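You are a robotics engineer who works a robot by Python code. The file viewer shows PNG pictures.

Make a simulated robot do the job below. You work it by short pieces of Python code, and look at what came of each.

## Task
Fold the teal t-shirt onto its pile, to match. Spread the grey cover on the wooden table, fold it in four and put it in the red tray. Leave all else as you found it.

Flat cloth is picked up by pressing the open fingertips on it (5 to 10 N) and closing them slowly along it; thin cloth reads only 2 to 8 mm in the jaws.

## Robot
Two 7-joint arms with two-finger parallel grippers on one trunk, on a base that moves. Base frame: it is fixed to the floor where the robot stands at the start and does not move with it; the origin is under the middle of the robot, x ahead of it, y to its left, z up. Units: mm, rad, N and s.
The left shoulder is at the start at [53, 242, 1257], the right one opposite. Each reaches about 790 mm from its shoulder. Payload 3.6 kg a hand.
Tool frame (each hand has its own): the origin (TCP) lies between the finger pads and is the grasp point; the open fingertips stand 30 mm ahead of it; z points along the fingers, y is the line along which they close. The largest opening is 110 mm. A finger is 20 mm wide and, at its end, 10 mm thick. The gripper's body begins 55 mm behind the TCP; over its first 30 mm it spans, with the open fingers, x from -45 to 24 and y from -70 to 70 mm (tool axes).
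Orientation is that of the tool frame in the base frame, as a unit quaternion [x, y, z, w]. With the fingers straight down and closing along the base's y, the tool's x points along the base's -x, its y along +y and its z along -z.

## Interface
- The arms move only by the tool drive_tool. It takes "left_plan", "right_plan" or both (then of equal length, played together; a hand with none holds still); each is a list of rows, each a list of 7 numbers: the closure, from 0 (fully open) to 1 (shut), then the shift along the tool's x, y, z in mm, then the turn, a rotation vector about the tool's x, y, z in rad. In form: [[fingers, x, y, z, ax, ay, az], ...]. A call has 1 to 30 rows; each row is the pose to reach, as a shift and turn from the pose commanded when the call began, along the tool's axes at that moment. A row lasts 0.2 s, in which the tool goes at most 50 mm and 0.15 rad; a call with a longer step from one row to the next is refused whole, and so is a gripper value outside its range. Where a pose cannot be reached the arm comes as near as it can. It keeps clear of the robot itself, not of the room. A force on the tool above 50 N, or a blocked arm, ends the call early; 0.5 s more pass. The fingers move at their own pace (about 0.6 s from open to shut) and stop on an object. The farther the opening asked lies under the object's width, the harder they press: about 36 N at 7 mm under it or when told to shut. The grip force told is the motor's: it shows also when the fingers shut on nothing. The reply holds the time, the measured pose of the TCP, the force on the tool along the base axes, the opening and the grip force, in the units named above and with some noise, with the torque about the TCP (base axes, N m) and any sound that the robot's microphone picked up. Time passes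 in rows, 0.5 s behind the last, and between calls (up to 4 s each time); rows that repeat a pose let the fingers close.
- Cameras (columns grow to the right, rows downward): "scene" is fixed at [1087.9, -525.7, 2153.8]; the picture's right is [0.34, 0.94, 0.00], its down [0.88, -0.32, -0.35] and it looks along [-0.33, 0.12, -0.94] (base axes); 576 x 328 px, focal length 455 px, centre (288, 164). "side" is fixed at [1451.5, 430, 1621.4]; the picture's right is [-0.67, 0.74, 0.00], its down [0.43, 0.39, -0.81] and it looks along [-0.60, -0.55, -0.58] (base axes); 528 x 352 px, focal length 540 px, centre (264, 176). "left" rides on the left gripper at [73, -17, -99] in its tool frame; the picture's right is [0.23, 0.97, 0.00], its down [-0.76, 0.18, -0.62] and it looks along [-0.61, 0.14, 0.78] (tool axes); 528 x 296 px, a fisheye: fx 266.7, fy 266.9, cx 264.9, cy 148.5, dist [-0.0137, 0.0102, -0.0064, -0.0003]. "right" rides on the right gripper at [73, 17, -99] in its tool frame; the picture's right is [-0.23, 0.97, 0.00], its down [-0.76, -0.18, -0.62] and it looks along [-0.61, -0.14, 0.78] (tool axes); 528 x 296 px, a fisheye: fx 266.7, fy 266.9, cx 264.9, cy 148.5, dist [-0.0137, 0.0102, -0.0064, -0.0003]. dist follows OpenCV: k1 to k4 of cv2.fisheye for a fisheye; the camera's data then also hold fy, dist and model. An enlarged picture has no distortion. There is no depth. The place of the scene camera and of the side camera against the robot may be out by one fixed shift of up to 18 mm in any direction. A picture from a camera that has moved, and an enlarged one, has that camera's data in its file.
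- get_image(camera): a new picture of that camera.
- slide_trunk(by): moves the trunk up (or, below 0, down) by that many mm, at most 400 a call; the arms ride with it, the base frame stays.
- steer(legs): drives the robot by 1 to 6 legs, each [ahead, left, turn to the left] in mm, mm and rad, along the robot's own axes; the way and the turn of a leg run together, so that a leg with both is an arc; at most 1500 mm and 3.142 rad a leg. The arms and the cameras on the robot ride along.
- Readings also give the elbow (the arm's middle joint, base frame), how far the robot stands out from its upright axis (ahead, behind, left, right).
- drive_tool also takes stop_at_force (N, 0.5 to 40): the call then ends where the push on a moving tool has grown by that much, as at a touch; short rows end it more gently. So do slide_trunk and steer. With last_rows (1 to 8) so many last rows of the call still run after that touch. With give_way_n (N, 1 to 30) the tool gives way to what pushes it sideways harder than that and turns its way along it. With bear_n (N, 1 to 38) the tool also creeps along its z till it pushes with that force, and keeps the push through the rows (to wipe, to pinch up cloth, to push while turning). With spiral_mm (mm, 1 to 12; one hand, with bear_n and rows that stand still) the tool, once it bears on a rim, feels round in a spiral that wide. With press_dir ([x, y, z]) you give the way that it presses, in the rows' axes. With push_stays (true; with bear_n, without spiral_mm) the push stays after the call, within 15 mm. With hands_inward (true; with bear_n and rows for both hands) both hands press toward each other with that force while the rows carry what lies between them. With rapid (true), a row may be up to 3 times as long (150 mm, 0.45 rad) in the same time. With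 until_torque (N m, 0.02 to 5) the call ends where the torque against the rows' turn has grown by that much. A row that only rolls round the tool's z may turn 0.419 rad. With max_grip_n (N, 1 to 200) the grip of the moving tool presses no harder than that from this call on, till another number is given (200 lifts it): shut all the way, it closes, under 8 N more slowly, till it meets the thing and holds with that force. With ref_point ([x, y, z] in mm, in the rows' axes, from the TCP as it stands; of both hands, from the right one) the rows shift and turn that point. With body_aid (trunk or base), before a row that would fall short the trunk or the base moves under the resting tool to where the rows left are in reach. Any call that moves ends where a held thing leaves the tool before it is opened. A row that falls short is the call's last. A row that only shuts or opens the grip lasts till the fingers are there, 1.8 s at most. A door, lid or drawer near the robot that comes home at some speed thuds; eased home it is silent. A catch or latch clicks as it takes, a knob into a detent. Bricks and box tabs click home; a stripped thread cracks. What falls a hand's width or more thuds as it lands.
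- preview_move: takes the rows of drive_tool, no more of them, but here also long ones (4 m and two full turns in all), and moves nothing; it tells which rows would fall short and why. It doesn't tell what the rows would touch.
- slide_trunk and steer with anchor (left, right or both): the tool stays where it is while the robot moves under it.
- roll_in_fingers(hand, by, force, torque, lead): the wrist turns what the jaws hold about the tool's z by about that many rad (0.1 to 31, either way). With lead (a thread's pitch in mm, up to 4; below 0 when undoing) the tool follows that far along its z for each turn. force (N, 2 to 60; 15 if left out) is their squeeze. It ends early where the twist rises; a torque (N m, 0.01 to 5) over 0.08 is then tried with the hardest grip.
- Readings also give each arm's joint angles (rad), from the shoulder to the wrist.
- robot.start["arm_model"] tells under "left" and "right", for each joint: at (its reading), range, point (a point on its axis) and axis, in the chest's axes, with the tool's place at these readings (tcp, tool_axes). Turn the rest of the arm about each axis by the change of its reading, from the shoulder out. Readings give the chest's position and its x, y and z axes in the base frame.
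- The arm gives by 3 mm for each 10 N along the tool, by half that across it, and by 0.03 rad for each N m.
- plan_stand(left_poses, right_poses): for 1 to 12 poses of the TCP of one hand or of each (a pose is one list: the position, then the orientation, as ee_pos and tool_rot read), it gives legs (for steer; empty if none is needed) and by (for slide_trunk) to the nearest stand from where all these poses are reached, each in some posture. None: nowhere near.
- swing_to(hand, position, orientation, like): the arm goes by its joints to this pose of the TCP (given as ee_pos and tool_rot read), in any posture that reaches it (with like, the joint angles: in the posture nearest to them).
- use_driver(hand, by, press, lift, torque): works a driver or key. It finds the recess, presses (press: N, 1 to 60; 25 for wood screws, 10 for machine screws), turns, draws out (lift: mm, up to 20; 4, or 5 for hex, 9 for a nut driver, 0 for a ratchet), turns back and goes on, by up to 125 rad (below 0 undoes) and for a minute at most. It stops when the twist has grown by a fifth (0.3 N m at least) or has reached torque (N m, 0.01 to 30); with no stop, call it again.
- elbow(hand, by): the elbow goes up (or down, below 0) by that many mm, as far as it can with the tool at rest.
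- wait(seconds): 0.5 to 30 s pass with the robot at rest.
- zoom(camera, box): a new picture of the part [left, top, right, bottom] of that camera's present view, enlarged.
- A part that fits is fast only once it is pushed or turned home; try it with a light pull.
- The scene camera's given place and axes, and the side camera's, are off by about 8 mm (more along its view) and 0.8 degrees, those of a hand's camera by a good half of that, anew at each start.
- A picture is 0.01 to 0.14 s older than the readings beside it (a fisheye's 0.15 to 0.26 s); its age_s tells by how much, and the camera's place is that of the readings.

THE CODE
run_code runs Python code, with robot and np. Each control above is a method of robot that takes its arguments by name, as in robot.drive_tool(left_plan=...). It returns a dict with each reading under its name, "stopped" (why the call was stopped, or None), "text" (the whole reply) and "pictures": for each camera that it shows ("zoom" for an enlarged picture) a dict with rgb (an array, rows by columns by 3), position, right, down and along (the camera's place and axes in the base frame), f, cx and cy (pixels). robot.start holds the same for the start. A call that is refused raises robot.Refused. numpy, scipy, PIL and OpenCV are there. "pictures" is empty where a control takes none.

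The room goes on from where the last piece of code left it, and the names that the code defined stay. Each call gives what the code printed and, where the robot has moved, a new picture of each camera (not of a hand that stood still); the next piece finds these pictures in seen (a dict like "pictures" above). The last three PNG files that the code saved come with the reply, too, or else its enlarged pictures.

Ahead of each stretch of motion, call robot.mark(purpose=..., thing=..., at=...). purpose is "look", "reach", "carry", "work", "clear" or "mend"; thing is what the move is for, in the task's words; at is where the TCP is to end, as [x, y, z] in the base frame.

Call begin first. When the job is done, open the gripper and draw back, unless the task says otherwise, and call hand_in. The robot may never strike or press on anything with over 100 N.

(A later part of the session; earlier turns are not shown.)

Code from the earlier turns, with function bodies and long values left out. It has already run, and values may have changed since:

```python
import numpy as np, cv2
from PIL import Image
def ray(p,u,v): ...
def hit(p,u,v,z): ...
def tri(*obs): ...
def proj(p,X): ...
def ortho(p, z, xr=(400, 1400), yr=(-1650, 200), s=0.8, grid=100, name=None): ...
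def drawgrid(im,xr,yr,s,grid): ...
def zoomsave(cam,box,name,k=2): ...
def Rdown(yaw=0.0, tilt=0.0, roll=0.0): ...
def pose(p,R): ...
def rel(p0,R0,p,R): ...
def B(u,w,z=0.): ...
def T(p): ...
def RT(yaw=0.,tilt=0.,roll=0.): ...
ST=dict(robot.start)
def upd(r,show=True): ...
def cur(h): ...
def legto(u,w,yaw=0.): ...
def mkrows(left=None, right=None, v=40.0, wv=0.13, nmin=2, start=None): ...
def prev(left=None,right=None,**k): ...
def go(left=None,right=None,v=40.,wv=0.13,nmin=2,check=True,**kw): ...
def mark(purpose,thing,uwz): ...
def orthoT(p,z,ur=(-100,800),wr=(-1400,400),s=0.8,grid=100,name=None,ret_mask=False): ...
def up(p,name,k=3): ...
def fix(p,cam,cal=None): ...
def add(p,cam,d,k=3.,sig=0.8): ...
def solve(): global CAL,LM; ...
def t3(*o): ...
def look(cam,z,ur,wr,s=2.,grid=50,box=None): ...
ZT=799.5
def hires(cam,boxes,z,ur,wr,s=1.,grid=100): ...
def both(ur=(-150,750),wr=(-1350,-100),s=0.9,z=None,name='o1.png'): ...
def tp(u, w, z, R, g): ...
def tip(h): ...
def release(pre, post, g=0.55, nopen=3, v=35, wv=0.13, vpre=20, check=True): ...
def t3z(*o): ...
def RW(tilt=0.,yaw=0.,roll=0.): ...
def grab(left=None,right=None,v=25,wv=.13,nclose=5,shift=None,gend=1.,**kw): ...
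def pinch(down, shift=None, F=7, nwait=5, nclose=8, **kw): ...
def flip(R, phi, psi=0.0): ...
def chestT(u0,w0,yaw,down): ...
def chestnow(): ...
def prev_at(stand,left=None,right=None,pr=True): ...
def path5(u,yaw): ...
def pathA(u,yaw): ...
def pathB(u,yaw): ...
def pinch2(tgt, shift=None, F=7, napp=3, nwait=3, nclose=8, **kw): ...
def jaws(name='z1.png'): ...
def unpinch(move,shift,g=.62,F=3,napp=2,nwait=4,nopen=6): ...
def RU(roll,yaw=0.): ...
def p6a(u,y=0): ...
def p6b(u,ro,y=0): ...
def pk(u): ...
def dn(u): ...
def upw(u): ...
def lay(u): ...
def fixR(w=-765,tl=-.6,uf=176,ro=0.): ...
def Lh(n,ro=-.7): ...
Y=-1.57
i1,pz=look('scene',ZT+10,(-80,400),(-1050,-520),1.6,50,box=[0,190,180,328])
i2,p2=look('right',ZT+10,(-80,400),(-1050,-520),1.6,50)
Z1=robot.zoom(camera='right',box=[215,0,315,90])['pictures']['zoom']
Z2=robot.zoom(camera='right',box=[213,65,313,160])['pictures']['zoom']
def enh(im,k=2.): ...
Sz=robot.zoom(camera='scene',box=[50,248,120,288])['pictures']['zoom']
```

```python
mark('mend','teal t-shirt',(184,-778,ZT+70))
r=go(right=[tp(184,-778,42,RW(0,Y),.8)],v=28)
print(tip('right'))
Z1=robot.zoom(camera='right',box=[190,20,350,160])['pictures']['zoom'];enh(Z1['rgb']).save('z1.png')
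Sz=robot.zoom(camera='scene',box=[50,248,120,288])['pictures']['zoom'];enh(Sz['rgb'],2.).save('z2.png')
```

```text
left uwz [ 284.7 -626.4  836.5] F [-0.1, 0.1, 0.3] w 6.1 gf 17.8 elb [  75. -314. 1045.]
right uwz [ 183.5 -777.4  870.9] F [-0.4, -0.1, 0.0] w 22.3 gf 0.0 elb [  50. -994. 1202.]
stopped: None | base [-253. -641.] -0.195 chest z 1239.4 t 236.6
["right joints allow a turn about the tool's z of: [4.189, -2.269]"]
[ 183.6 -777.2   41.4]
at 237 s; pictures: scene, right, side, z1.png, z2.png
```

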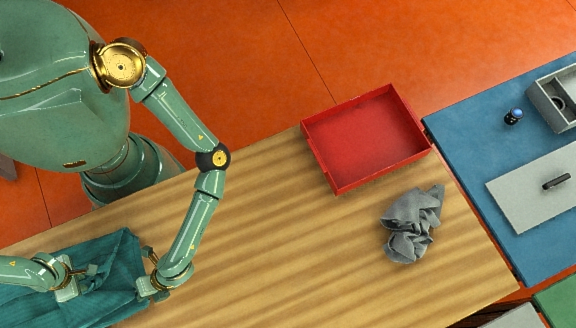

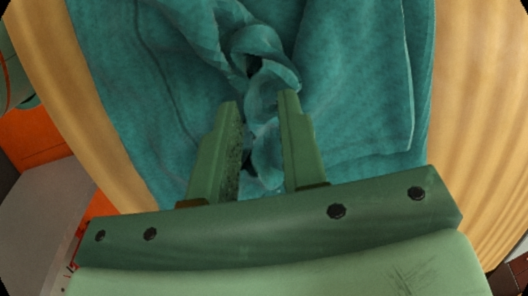

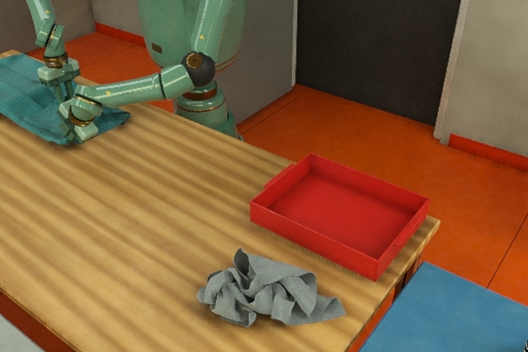

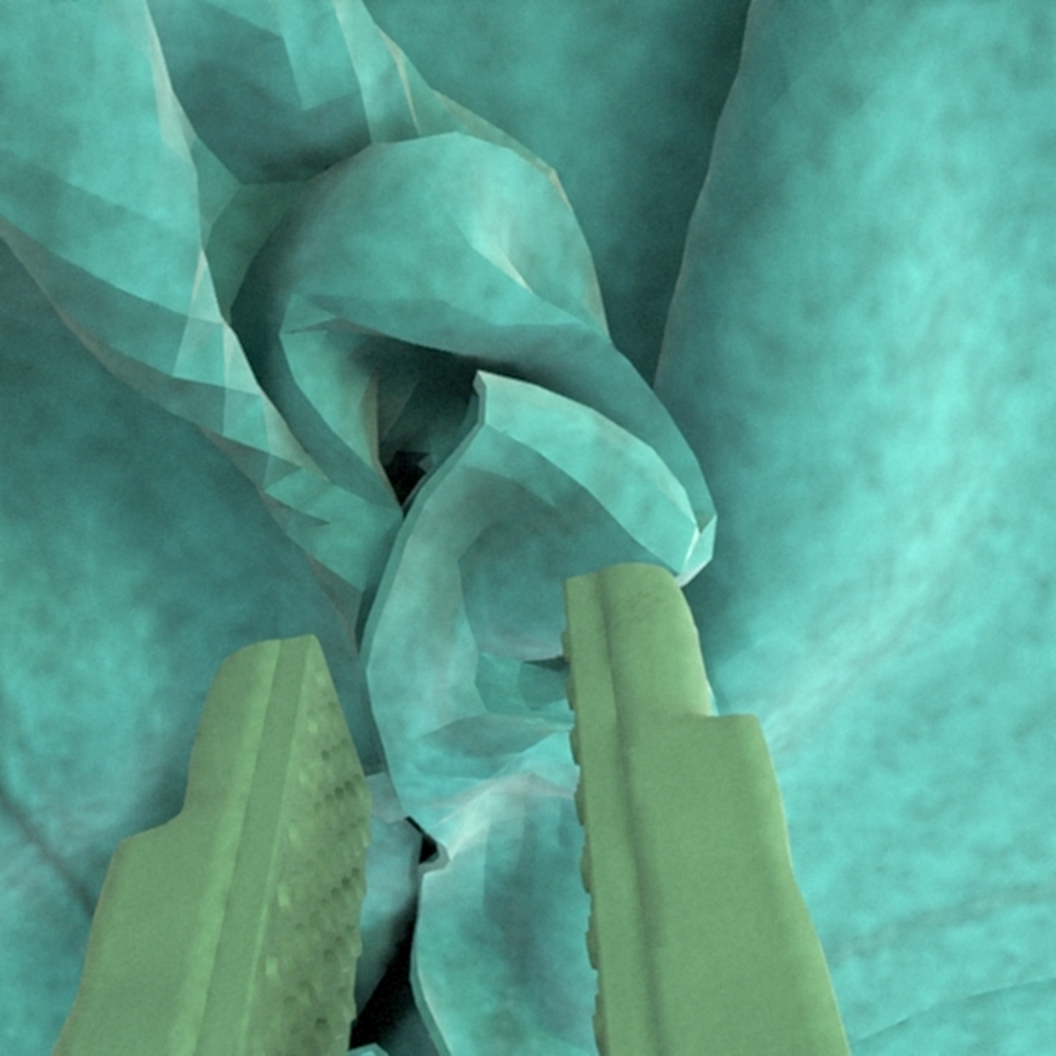

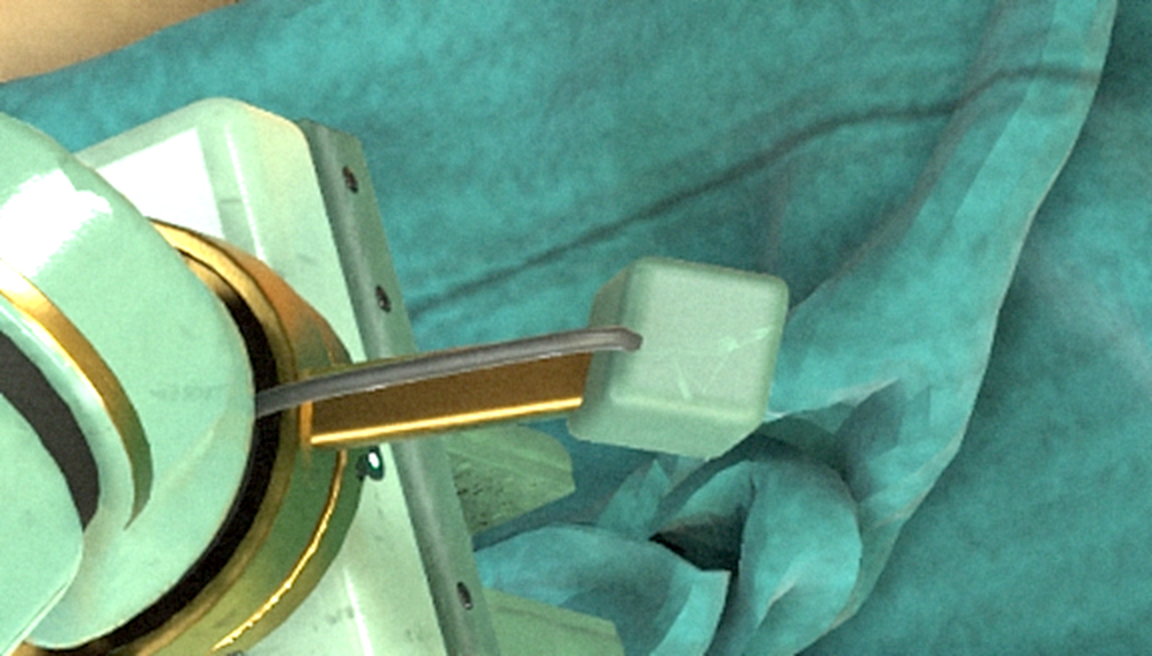

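```python
mark('mend','teal t-shirt',(184,-778,ZT+53))
r=grab(right=[tp(183.5,-778,23,RW(0,Y),.8)],v=12,nclose=4)
mark('mend','teal t-shirt',(235,-790,ZT+90))
r=go(right=[tp(200,-782,48,RW(0,Y),1),tp(235,-790,58,RW(-.1,Y),1)],v=20)
print(tip('right'))
Z1=robot.zoom(camera='right',box=[130,0,370,170])['pictures']['zoom'];enh(Z1['rgb']).save('z1.png')
Sz=robot.zoom(camera='scene',box=[15,215,145,305])['pictures']['zoom'];enh(Sz['rgb'],2.2).save('z2.png')
```

```text
left uwz [ 284.7 -626.4  836.4] F [-0.1, 0.0, 0.3] w 6.1 gf 17.2 elb [  75. -314. 1045.]
right uwz [ 183.9 -778.6  852.7] F [-0.2, -0.1, 0.2] w 2.5 gf 35.6 elb [  50. -989. 1190.]
stopped: None | base [-253. -641.] -0.195 chest z 1239.4 t 238.9
['left_mean force: [-0.1, 0.05, 0.32]', 'right_mean force: [-0.17, -0.05, 0.1]', "right joints allow a turn about the tool's z of: [4.189, -2.269]"]
left uwz [ 284.7 -626.4  836.4] F [-0.1, 0.0, 0.3] w 6.1 gf 17.5 elb [  75. -314. 1045.]
right uwz [ 237.8 -789.1  887.3] F [-0.5, -0.2, -0.3] w 2.5 gf 35.8 elb [  60. -962. 1201.]
stopped: None | base [-253. -641.] -0.195 chest z 1239.4 t 240.6
["right joints allow a turn about the tool's z of: [4.538, -1.745]"]
[ 234.8 -789.2   57.9]
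at 241 s; pictures: scene, right, side, z1.png, z2.png
```

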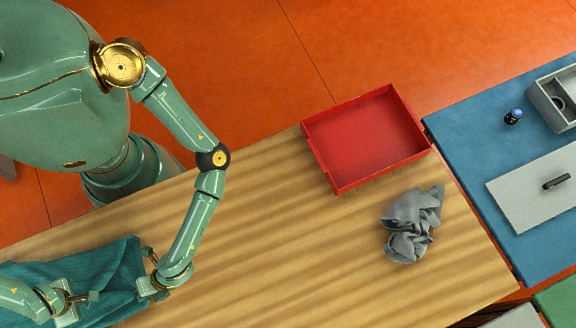

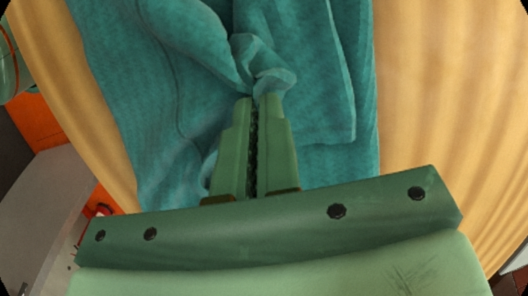

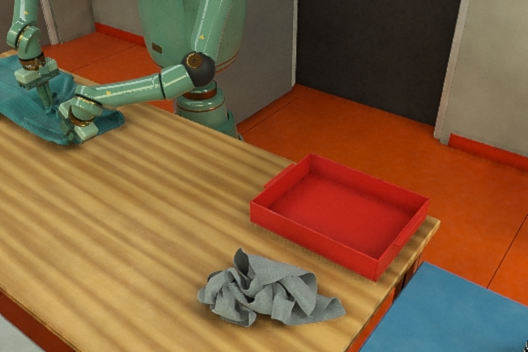

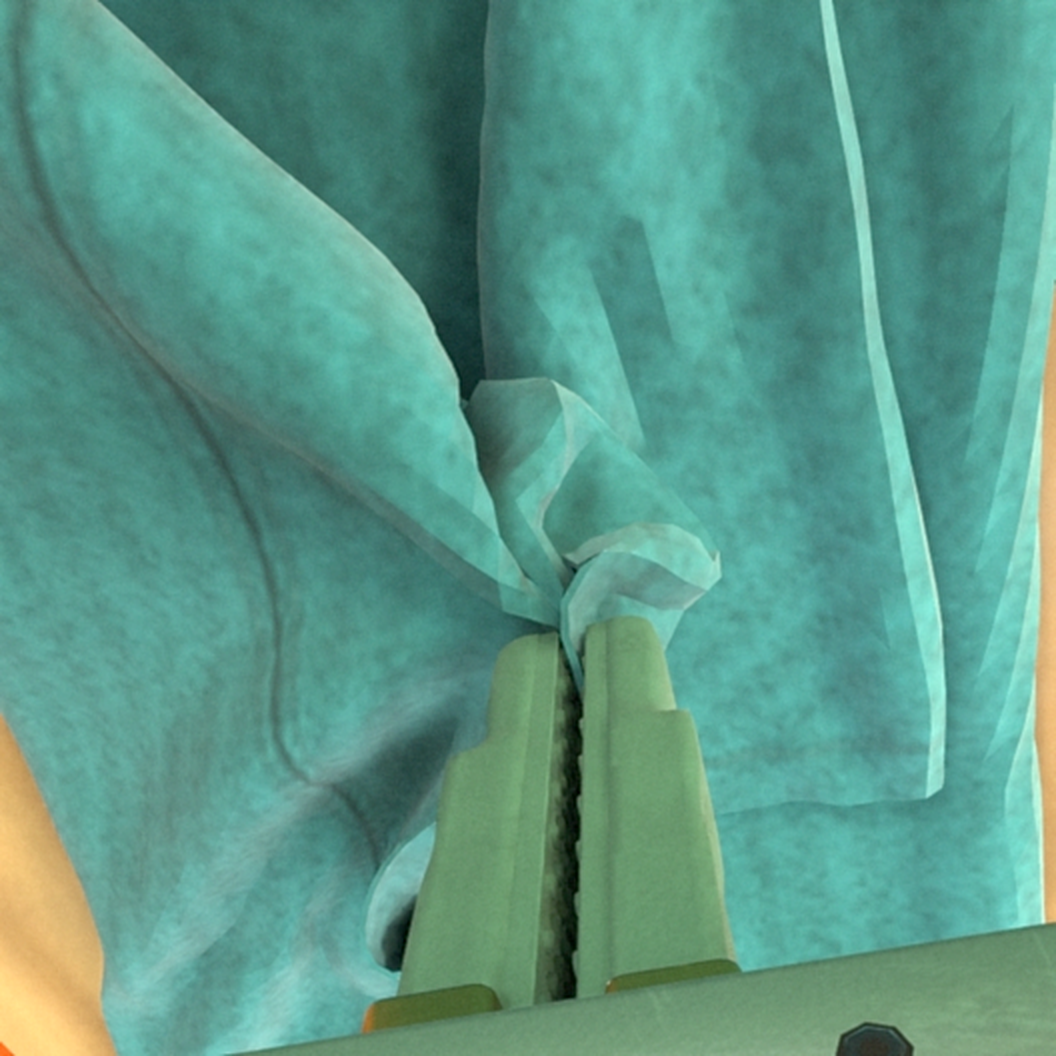

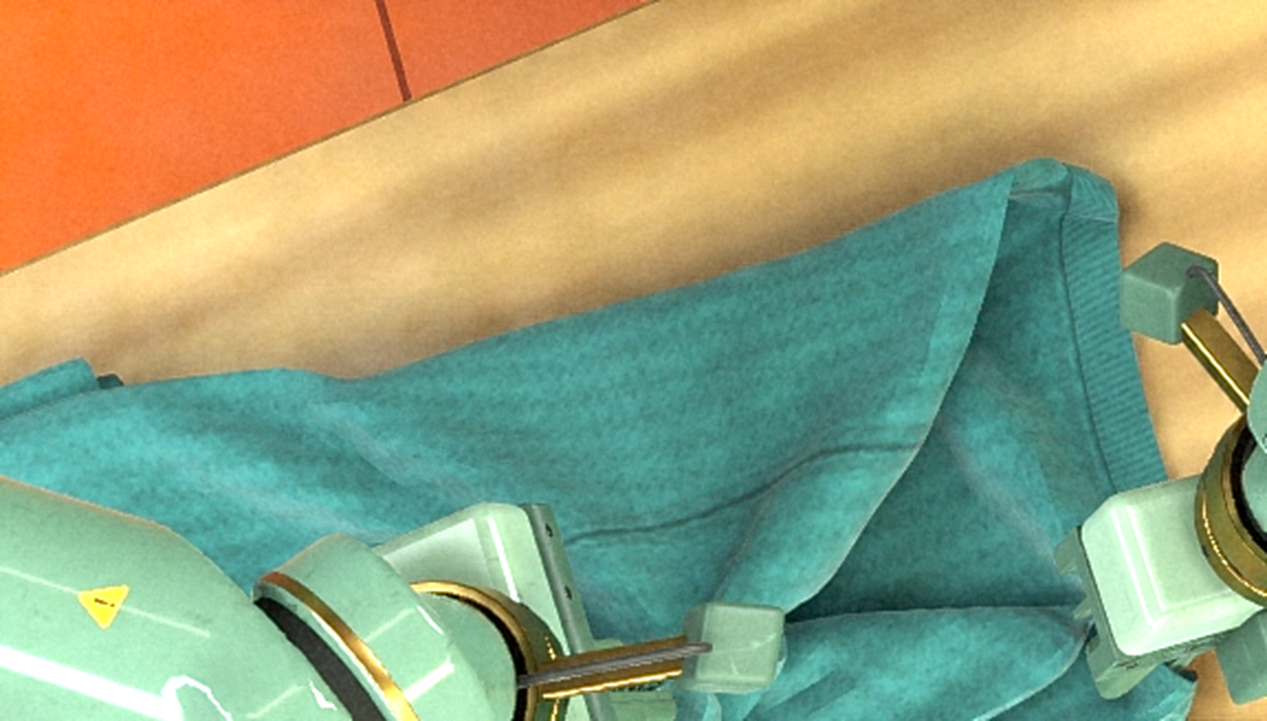

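```python
mark('mend','teal t-shirt',(235,-765,ZT+105))
pre={'right':[tp(232,-789,30,RW(-.05,Y),1)]};post={'right':[tp(232,-787,62,RW(0,Y+.1),.8),tp(232,-772,78,RW(0,-.45),.8)]}
r=release(pre,post,g=.8,nopen=2)
print(tip('right'))
Z1=robot.zoom(camera='right',box=[190,10,350,150])['pictures']['zoom'];enh(Z1['rgb']).save('z1.png')
Sz=robot.zoom(camera='scene',box=[50,265,120,305])['pictures']['zoom'];enh(Sz['rgb'],2.).save('z2.png')
Dz=robot.zoom(camera='side',box=[35,80,85,115])['pictures']['zoom'];enh(Dz['rgb'],2).save('z3.png')
```

```text
left uwz [ 284.7 -626.4  836.3] F [0.0, 0.0, 0.3] w 6.1 gf 17.0 elb [  75. -314. 1045.]
right uwz [ 232.9 -772.6  907.4] F [0.0, 0.0, -0.4] w 21.6 gf 0.2 elb [  60. -967. 1228.]
stopped: None | base [-253. -641.] -0.195 chest z 1239.4 t 244.7
["right joints allow a turn about the tool's z of: [5.585, -0.873]"]
[ 232.8 -772.4   77.9]
at 245 s; pictures: scene, right, side, z1.png, z2.png, z3.png
```

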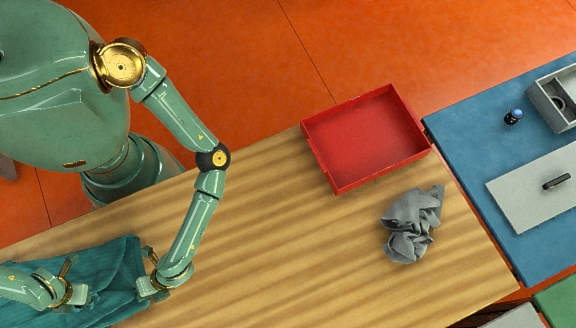

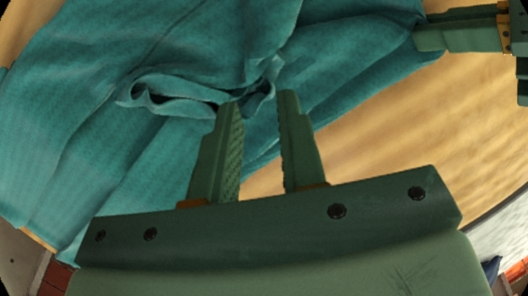

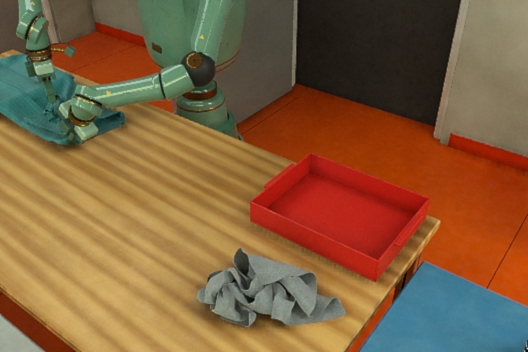

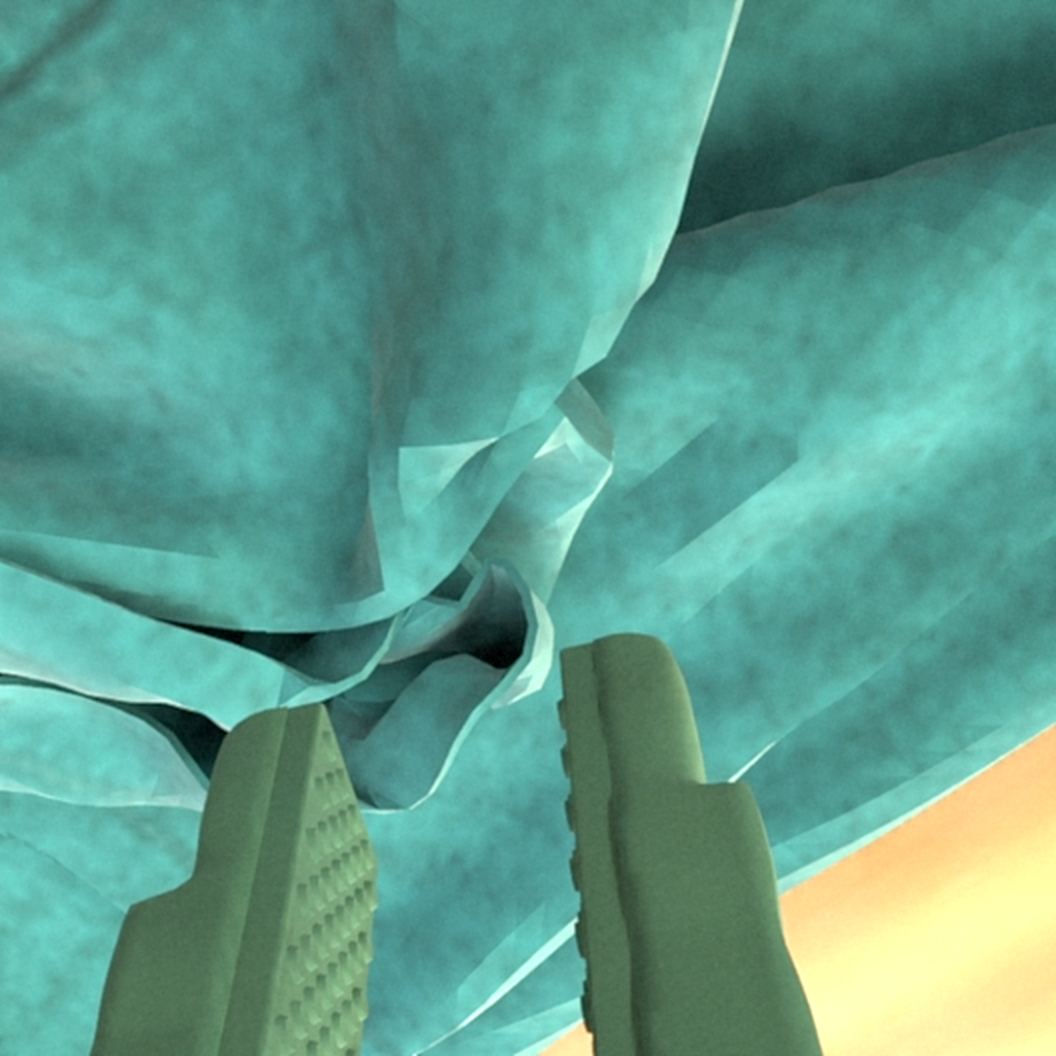

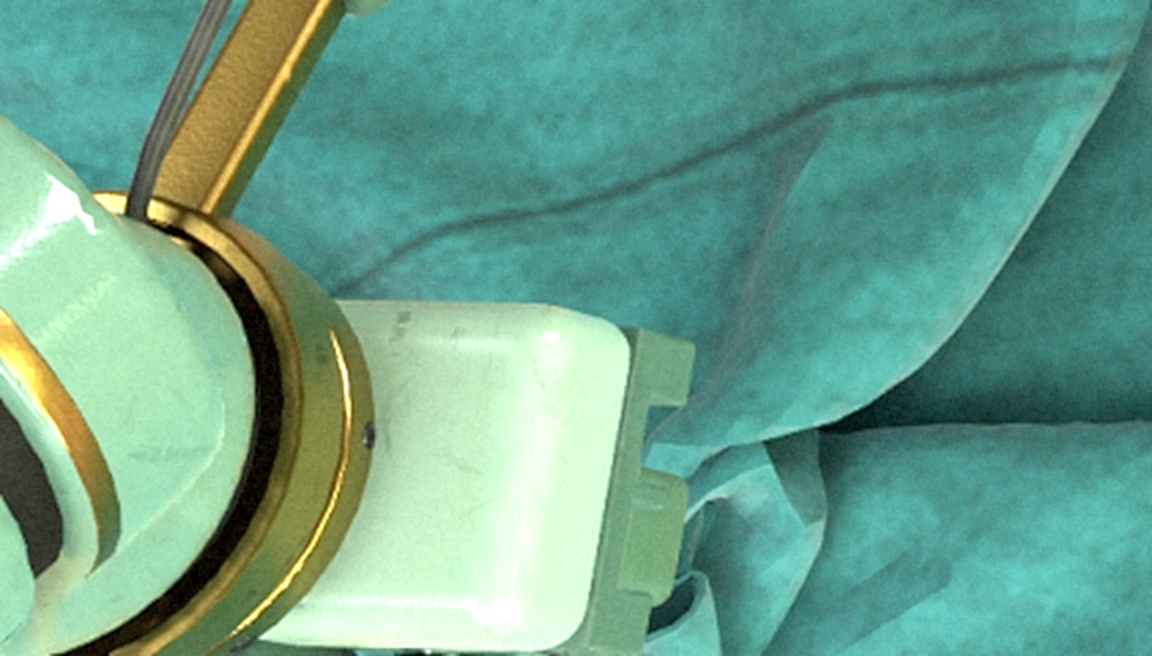

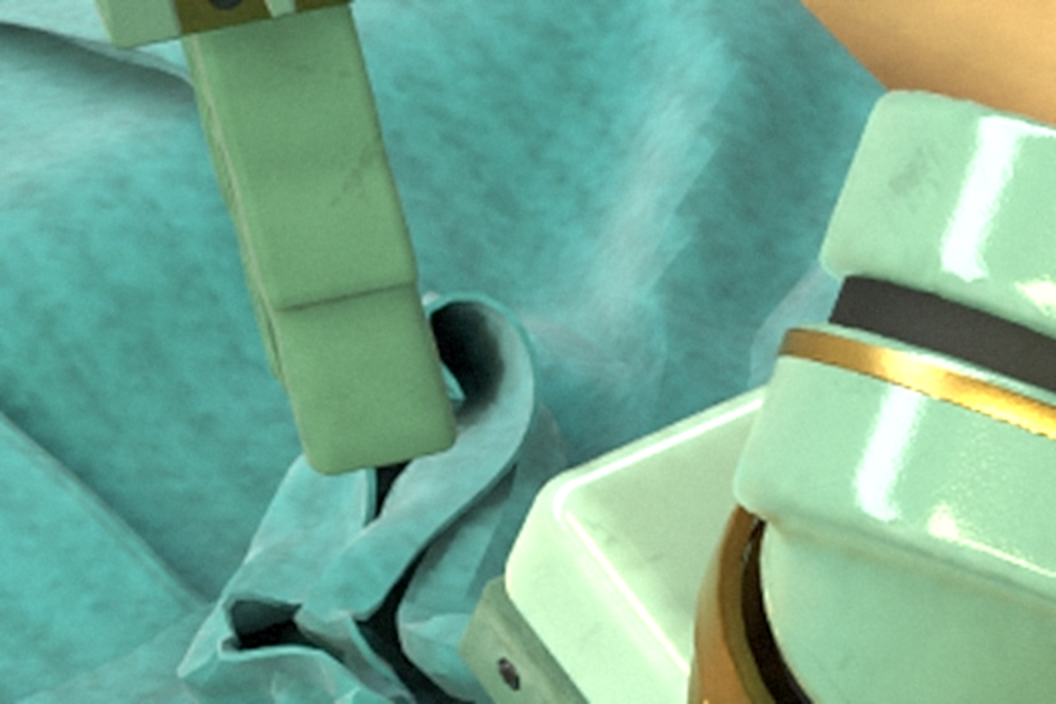

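```python
print('tip corner',t3z((Z1,'right',497,566,2),(Sz,'scene',700,575,2)))
print('pocket far corner',t3z((Z1,'right',415,806,2),(Dz,'side',225,650,2)))
print('loop corner',t3z((Z1,'right',610,462,2),(Sz,'scene',822,522,2)))
print('rim',t3z((Z1,'right',578,378,2),(Sz,'scene',815,430,2)))
Z1b=robot.zoom(camera='right',box=[100,40,320,150])['pictures']['zoom']
im=orthoT(fix(Z1b,'right'),ZT+22,(150,310),(-890,-700),6,10);enh(im,1).save('o1.png')
Dz2=robot.zoom(camera='side',box=[30,85,80,125])['pictures']['zoom'];enh(Dz2['rgb'],2).save('z3.png')
```

```text
tip corner (array([ 238., -771.,   25.]), [0.2, 0.2])
pocket far corner (array([ 253., -797.,   36.]), [0.2, 0.2])
loop corner (array([ 238., -752.,   21.]), [0.7, 0.7])
rim (array([ 225., -747.,   28.]), [1.6, 1.6])
at 245 s; pictures: o1.png, z3.png
```

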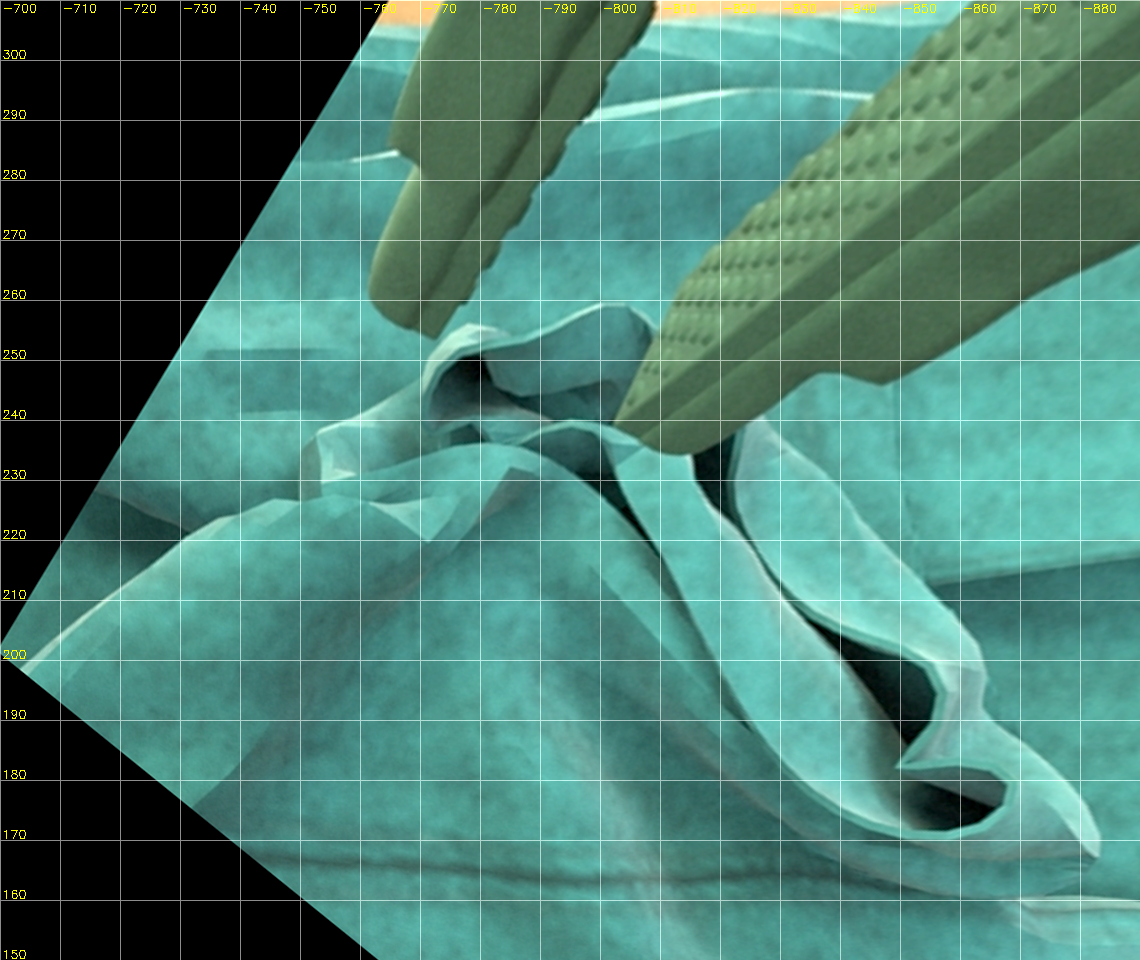

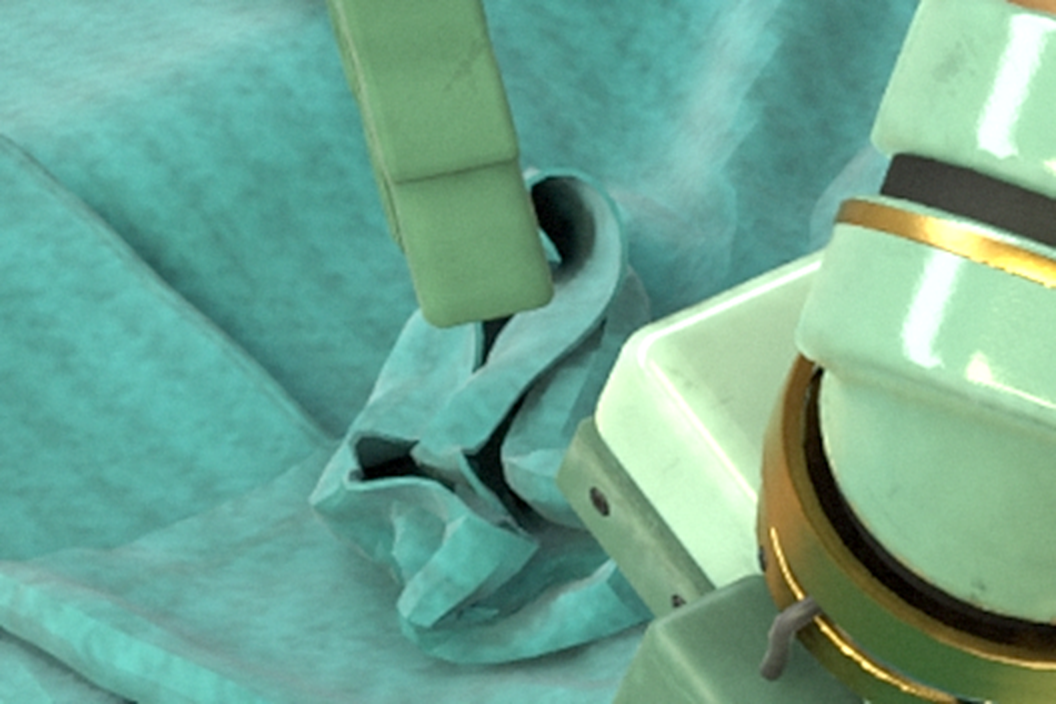

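```python
mark('mend','teal t-shirt',(255,-787,ZT+53))
W=[tp(248,-783,62,RW(0,-1.3),.8),tp(255,-787,44,RW(.05,Y),.8)]
if prev(right=W+[tp(255,-787,22,RW(.05,Y),.8)],v=25):
    r=go(right=W,v=25)
    print(tip('right'))
    Z1=robot.zoom(camera='right',box=[190,20,350,160])['pictures']['zoom'];enh(Z1['rgb']).save('z1.png')
    Dz2=robot.zoom(camera='side',box=[30,85,80,125])['pictures']['zoom'];enh(Dz2['rgb'],2).save('z3.png')
```

```text
11 rows: every row is in reach
left uwz [ 284.7 -626.4  836.4] F [0.0, -0.1, 0.1] w 6.1 gf 17.0 elb [  75. -314. 1045.]
right uwz [ 253.3 -787.4  874. ] F [-0.1, -0.2, 0.0] w 21.6 gf 0.0 elb [  57. -965. 1196.]
stopped: None | base [-253. -641.] -0.195 chest z 1239.4 t 247.0
["right joints allow a turn about the tool's z of: [4.363, -1.92]"]
[ 254.7 -787.5   44.5]
at 247 s; pictures: scene, right, side, z1.png, z3.png
```

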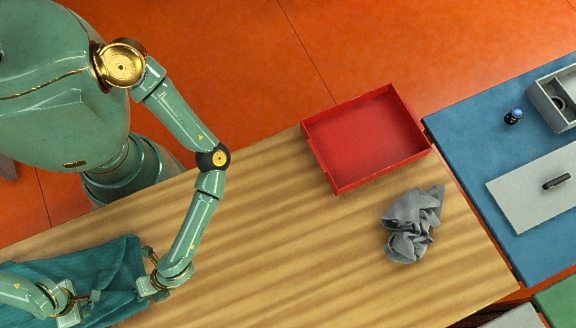

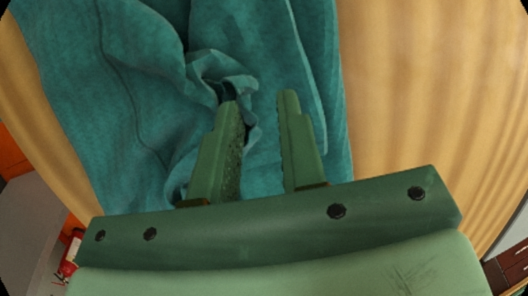

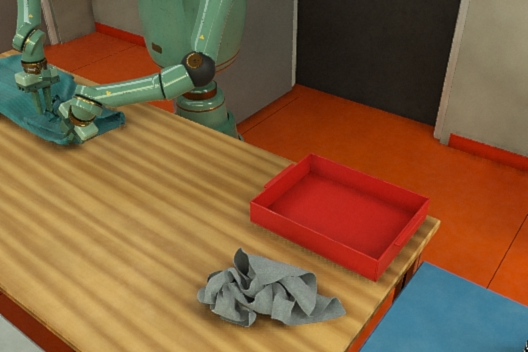

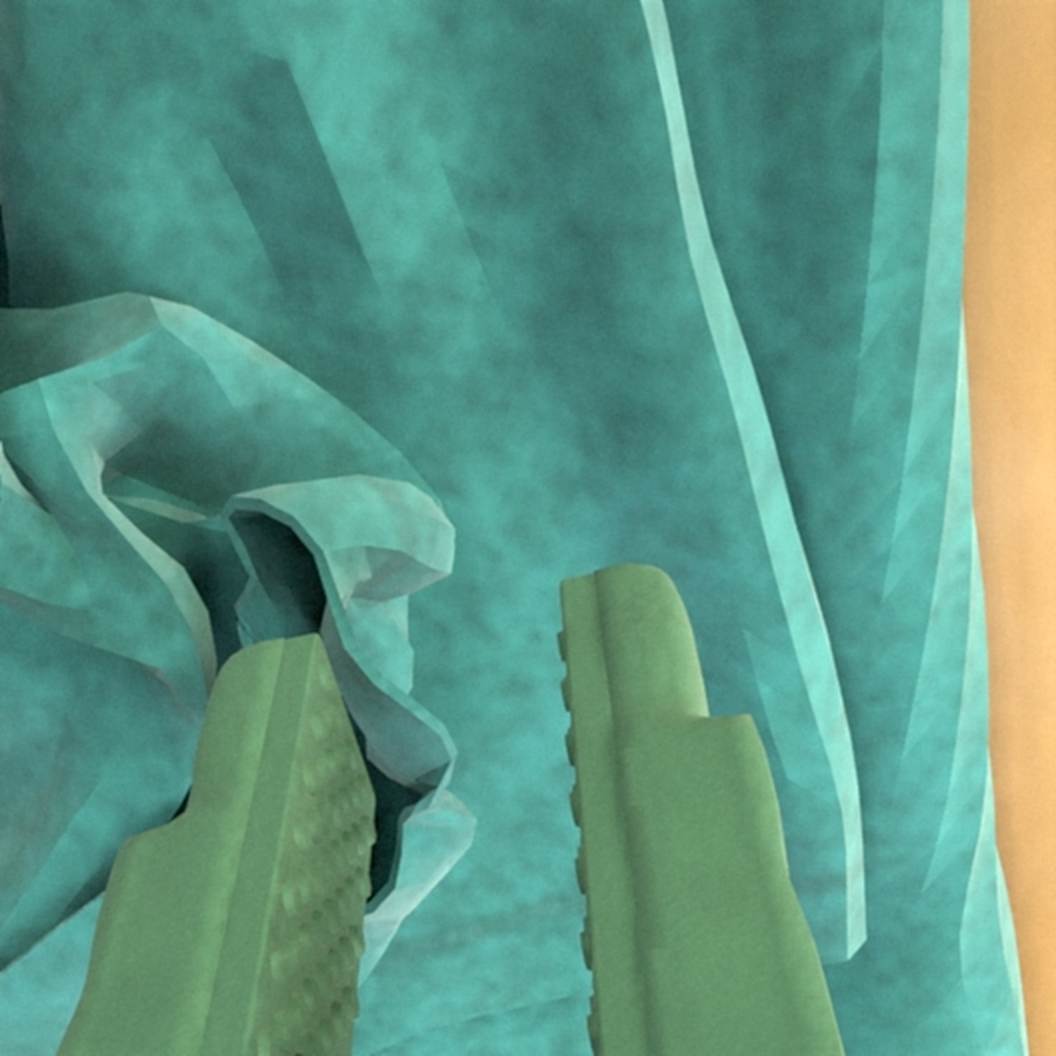

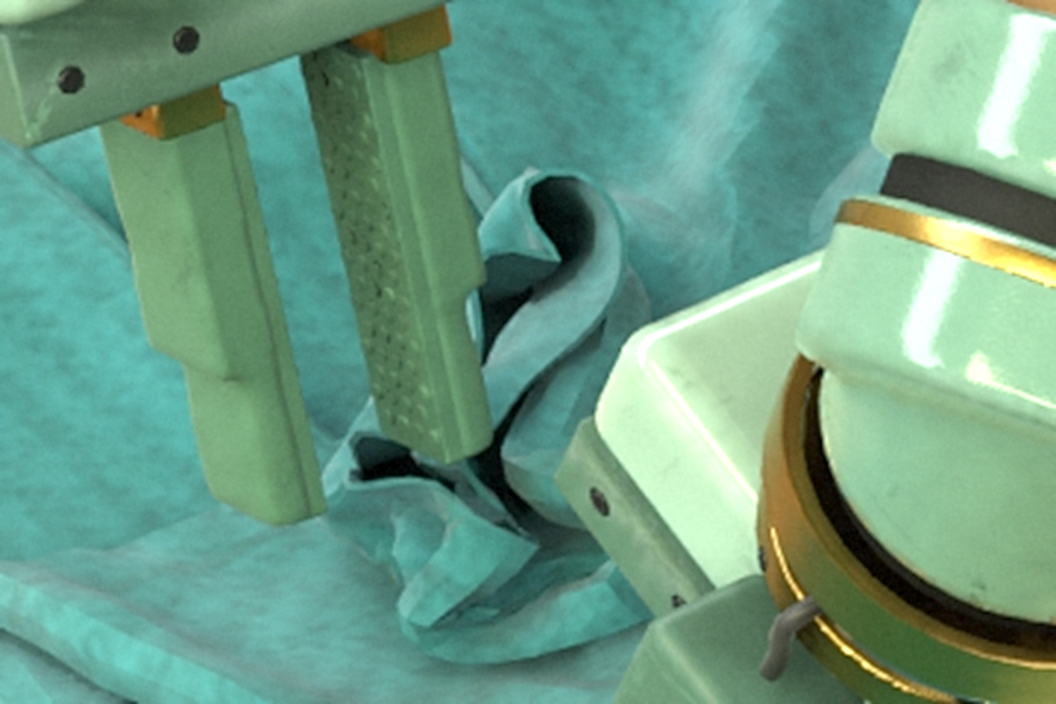

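```python
r=grab(right=[tp(252,-787,21,RW(.05,Y),.8)],v=12,nclose=4,shift={'right':(-3,0,0)})
print(tip('right'))
W=[tp(215,-786,80,RW(0,Y),1),tp(120,-785,150,RW(0,Y),1),tp(55,-785,148,RW(0,Y),1),tp(12,-785,122,RW(0,Y),1)]
if ST['right_grip_width']>.6 and prev(right=W,v=32):
    mark('mend','teal t-shirt',(12,-785,ZT+152))
    r=go(right=W,v=32)
    print(tip('right'))
Z1=robot.zoom(camera='right',box=[130,0,370,170])['pictures']['zoom'];enh(Z1['rgb'],1.6).save('z1.png')
Sz=robot.zoom(camera='scene',box=[10,205,150,300])['pictures']['zoom'];enh(Sz['rgb'],2.2).save('z2.png')
Dz=robot.zoom(camera='side',box=[50,50,140,115])['pictures']['zoom'];enh(Dz['rgb'],2).save('z3.png')
```

```text
left uwz [ 284.7 -626.4  836.3] F [0.0, 0.0, 0.2] w 6.1 gf 16.9 elb [  75. -314. 1045.]
right uwz [ 247.5 -786.6  850.2] F [-0.3, -0.4, 0.1] w 1.5 gf 35.6 elb [  56. -962. 1181.]
stopped: None | base [-253. -641.] -0.195 chest z 1239.4 t 249.7
["right joints allow a turn about the tool's z of: [4.363, -1.92]"]
[ 249.  -786.7   20.7]
11 rows: every row is in reach
left uwz [ 284.6 -626.4  836.4] F [0.0, 0.0, 0.1] w 6.1 gf 17.9 elb [  75. -314. 1045.]
right uwz [  11.2 -784.9  950.8] F [-0.3, 0.0, -0.2] w 1.5 gf 36.0 elb [   25. -1048.  1262.]
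stopped: None | base [-253. -641.] -0.195 chest z 1239.4 t 252.4
["right joints allow a turn about the tool's z of: [3.84, -3.142]"]
[  11.2 -784.8  121.3]
at 253 s; pictures: scene, right, side, z1.png, z2.png, z3.png
```

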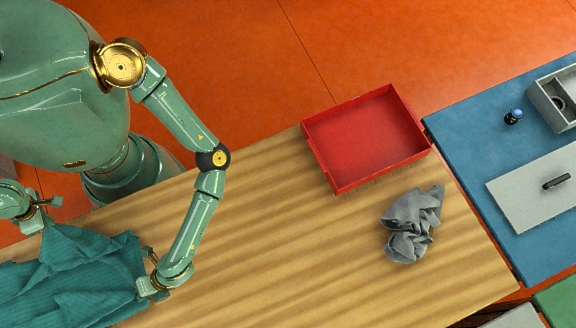

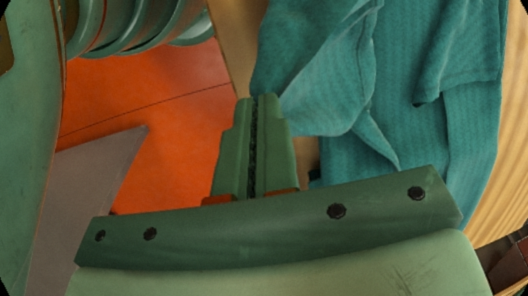

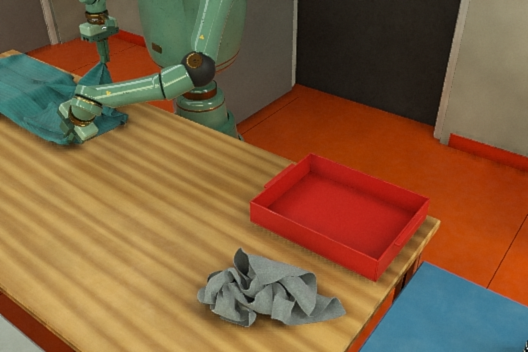

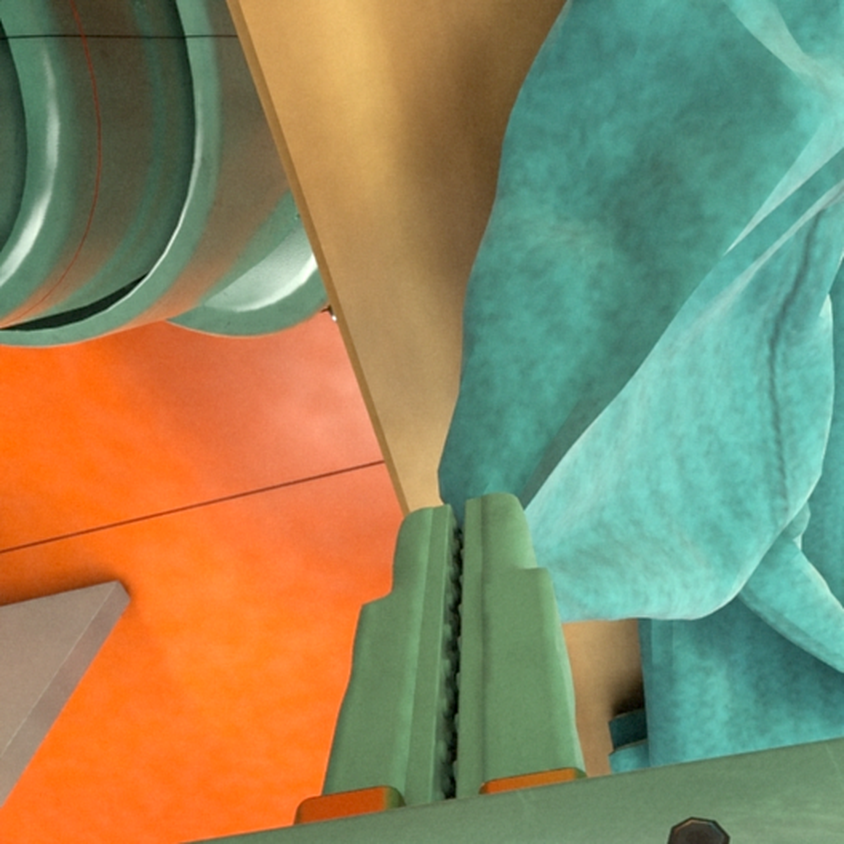

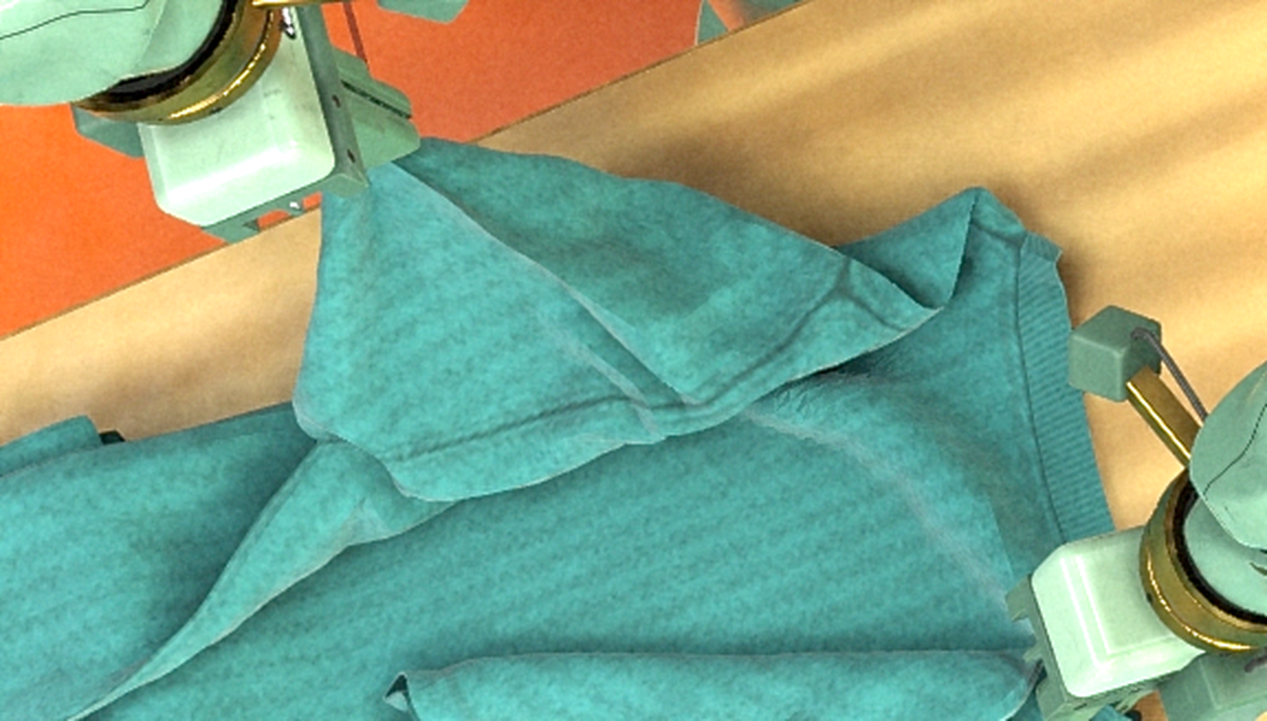

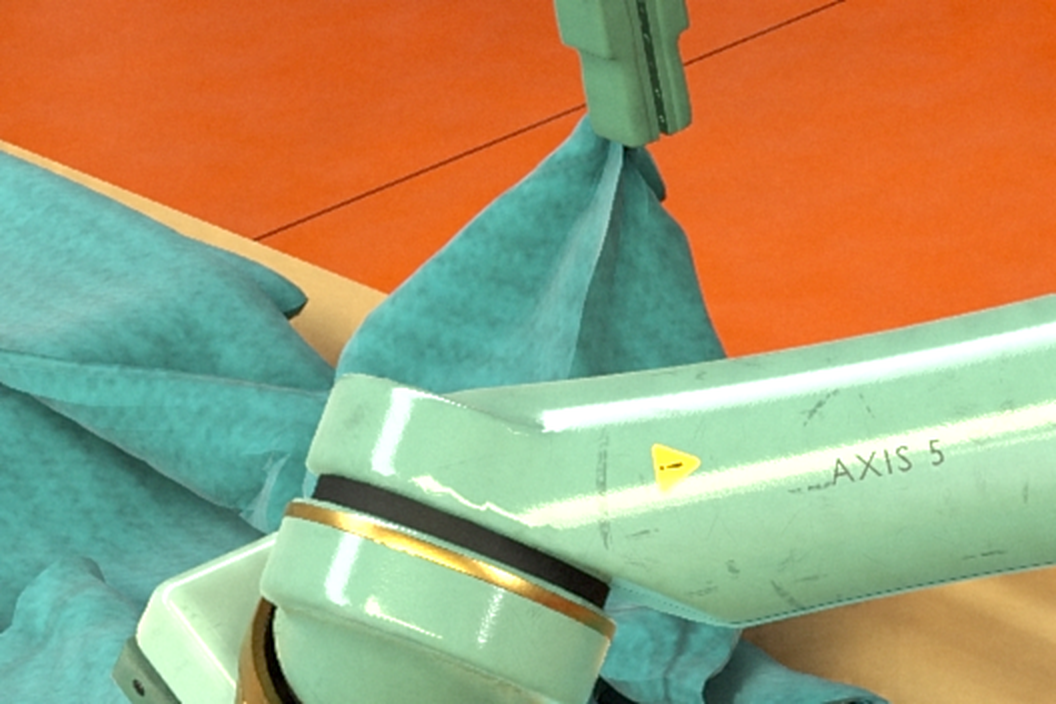

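```python
W=[tp(-2,-785,190,RW(0,Y),1),tp(-12,-785,236,RW(0,Y),1),tp(-12,-785,198,RW(0,Y),1),tp(18,-785,184,RW(0,Y),1)]
if prev(right=W,v=30):
    mark('mend','teal t-shirt',(18,-785,ZT+214))
    r=go(right=W,v=30)
    print(tip('right'))
    Z1=robot.zoom(camera='right',box=[130,0,370,170])['pictures']['zoom'];enh(Z1['rgb'],1.6).save('z1.png')
    Sz=robot.zoom(camera='scene',box=[10,195,150,300])['pictures']['zoom'];enh(Sz['rgb'],2.2).save('z2.png')
    Dz=robot.zoom(camera='side',box=[40,30,160,125])['pictures']['zoom'];enh(Dz['rgb'],2).save('z3.png')
```

```text
8 rows: every row is in reach
left uwz [ 284.9 -626.3  836.3] F [-0.4, -0.2, 0.4] w 6.1 gf 16.9 elb [  75. -313. 1046.]
right uwz [  19.  -785.  1013.7] F [0.0, -0.3, -0.5] w 1.5 gf 35.9 elb [   12. -1056.  1305.]
stopped: None | base [-253. -641.] -0.195 chest z 1240.3 t 254.6
["right joints allow a turn about the tool's z of: [4.014, -2.793]"]
[  19.  -785.   184.2]
at 255 s; pictures: scene, right, side, z1.png, z2.png, z3.png
```

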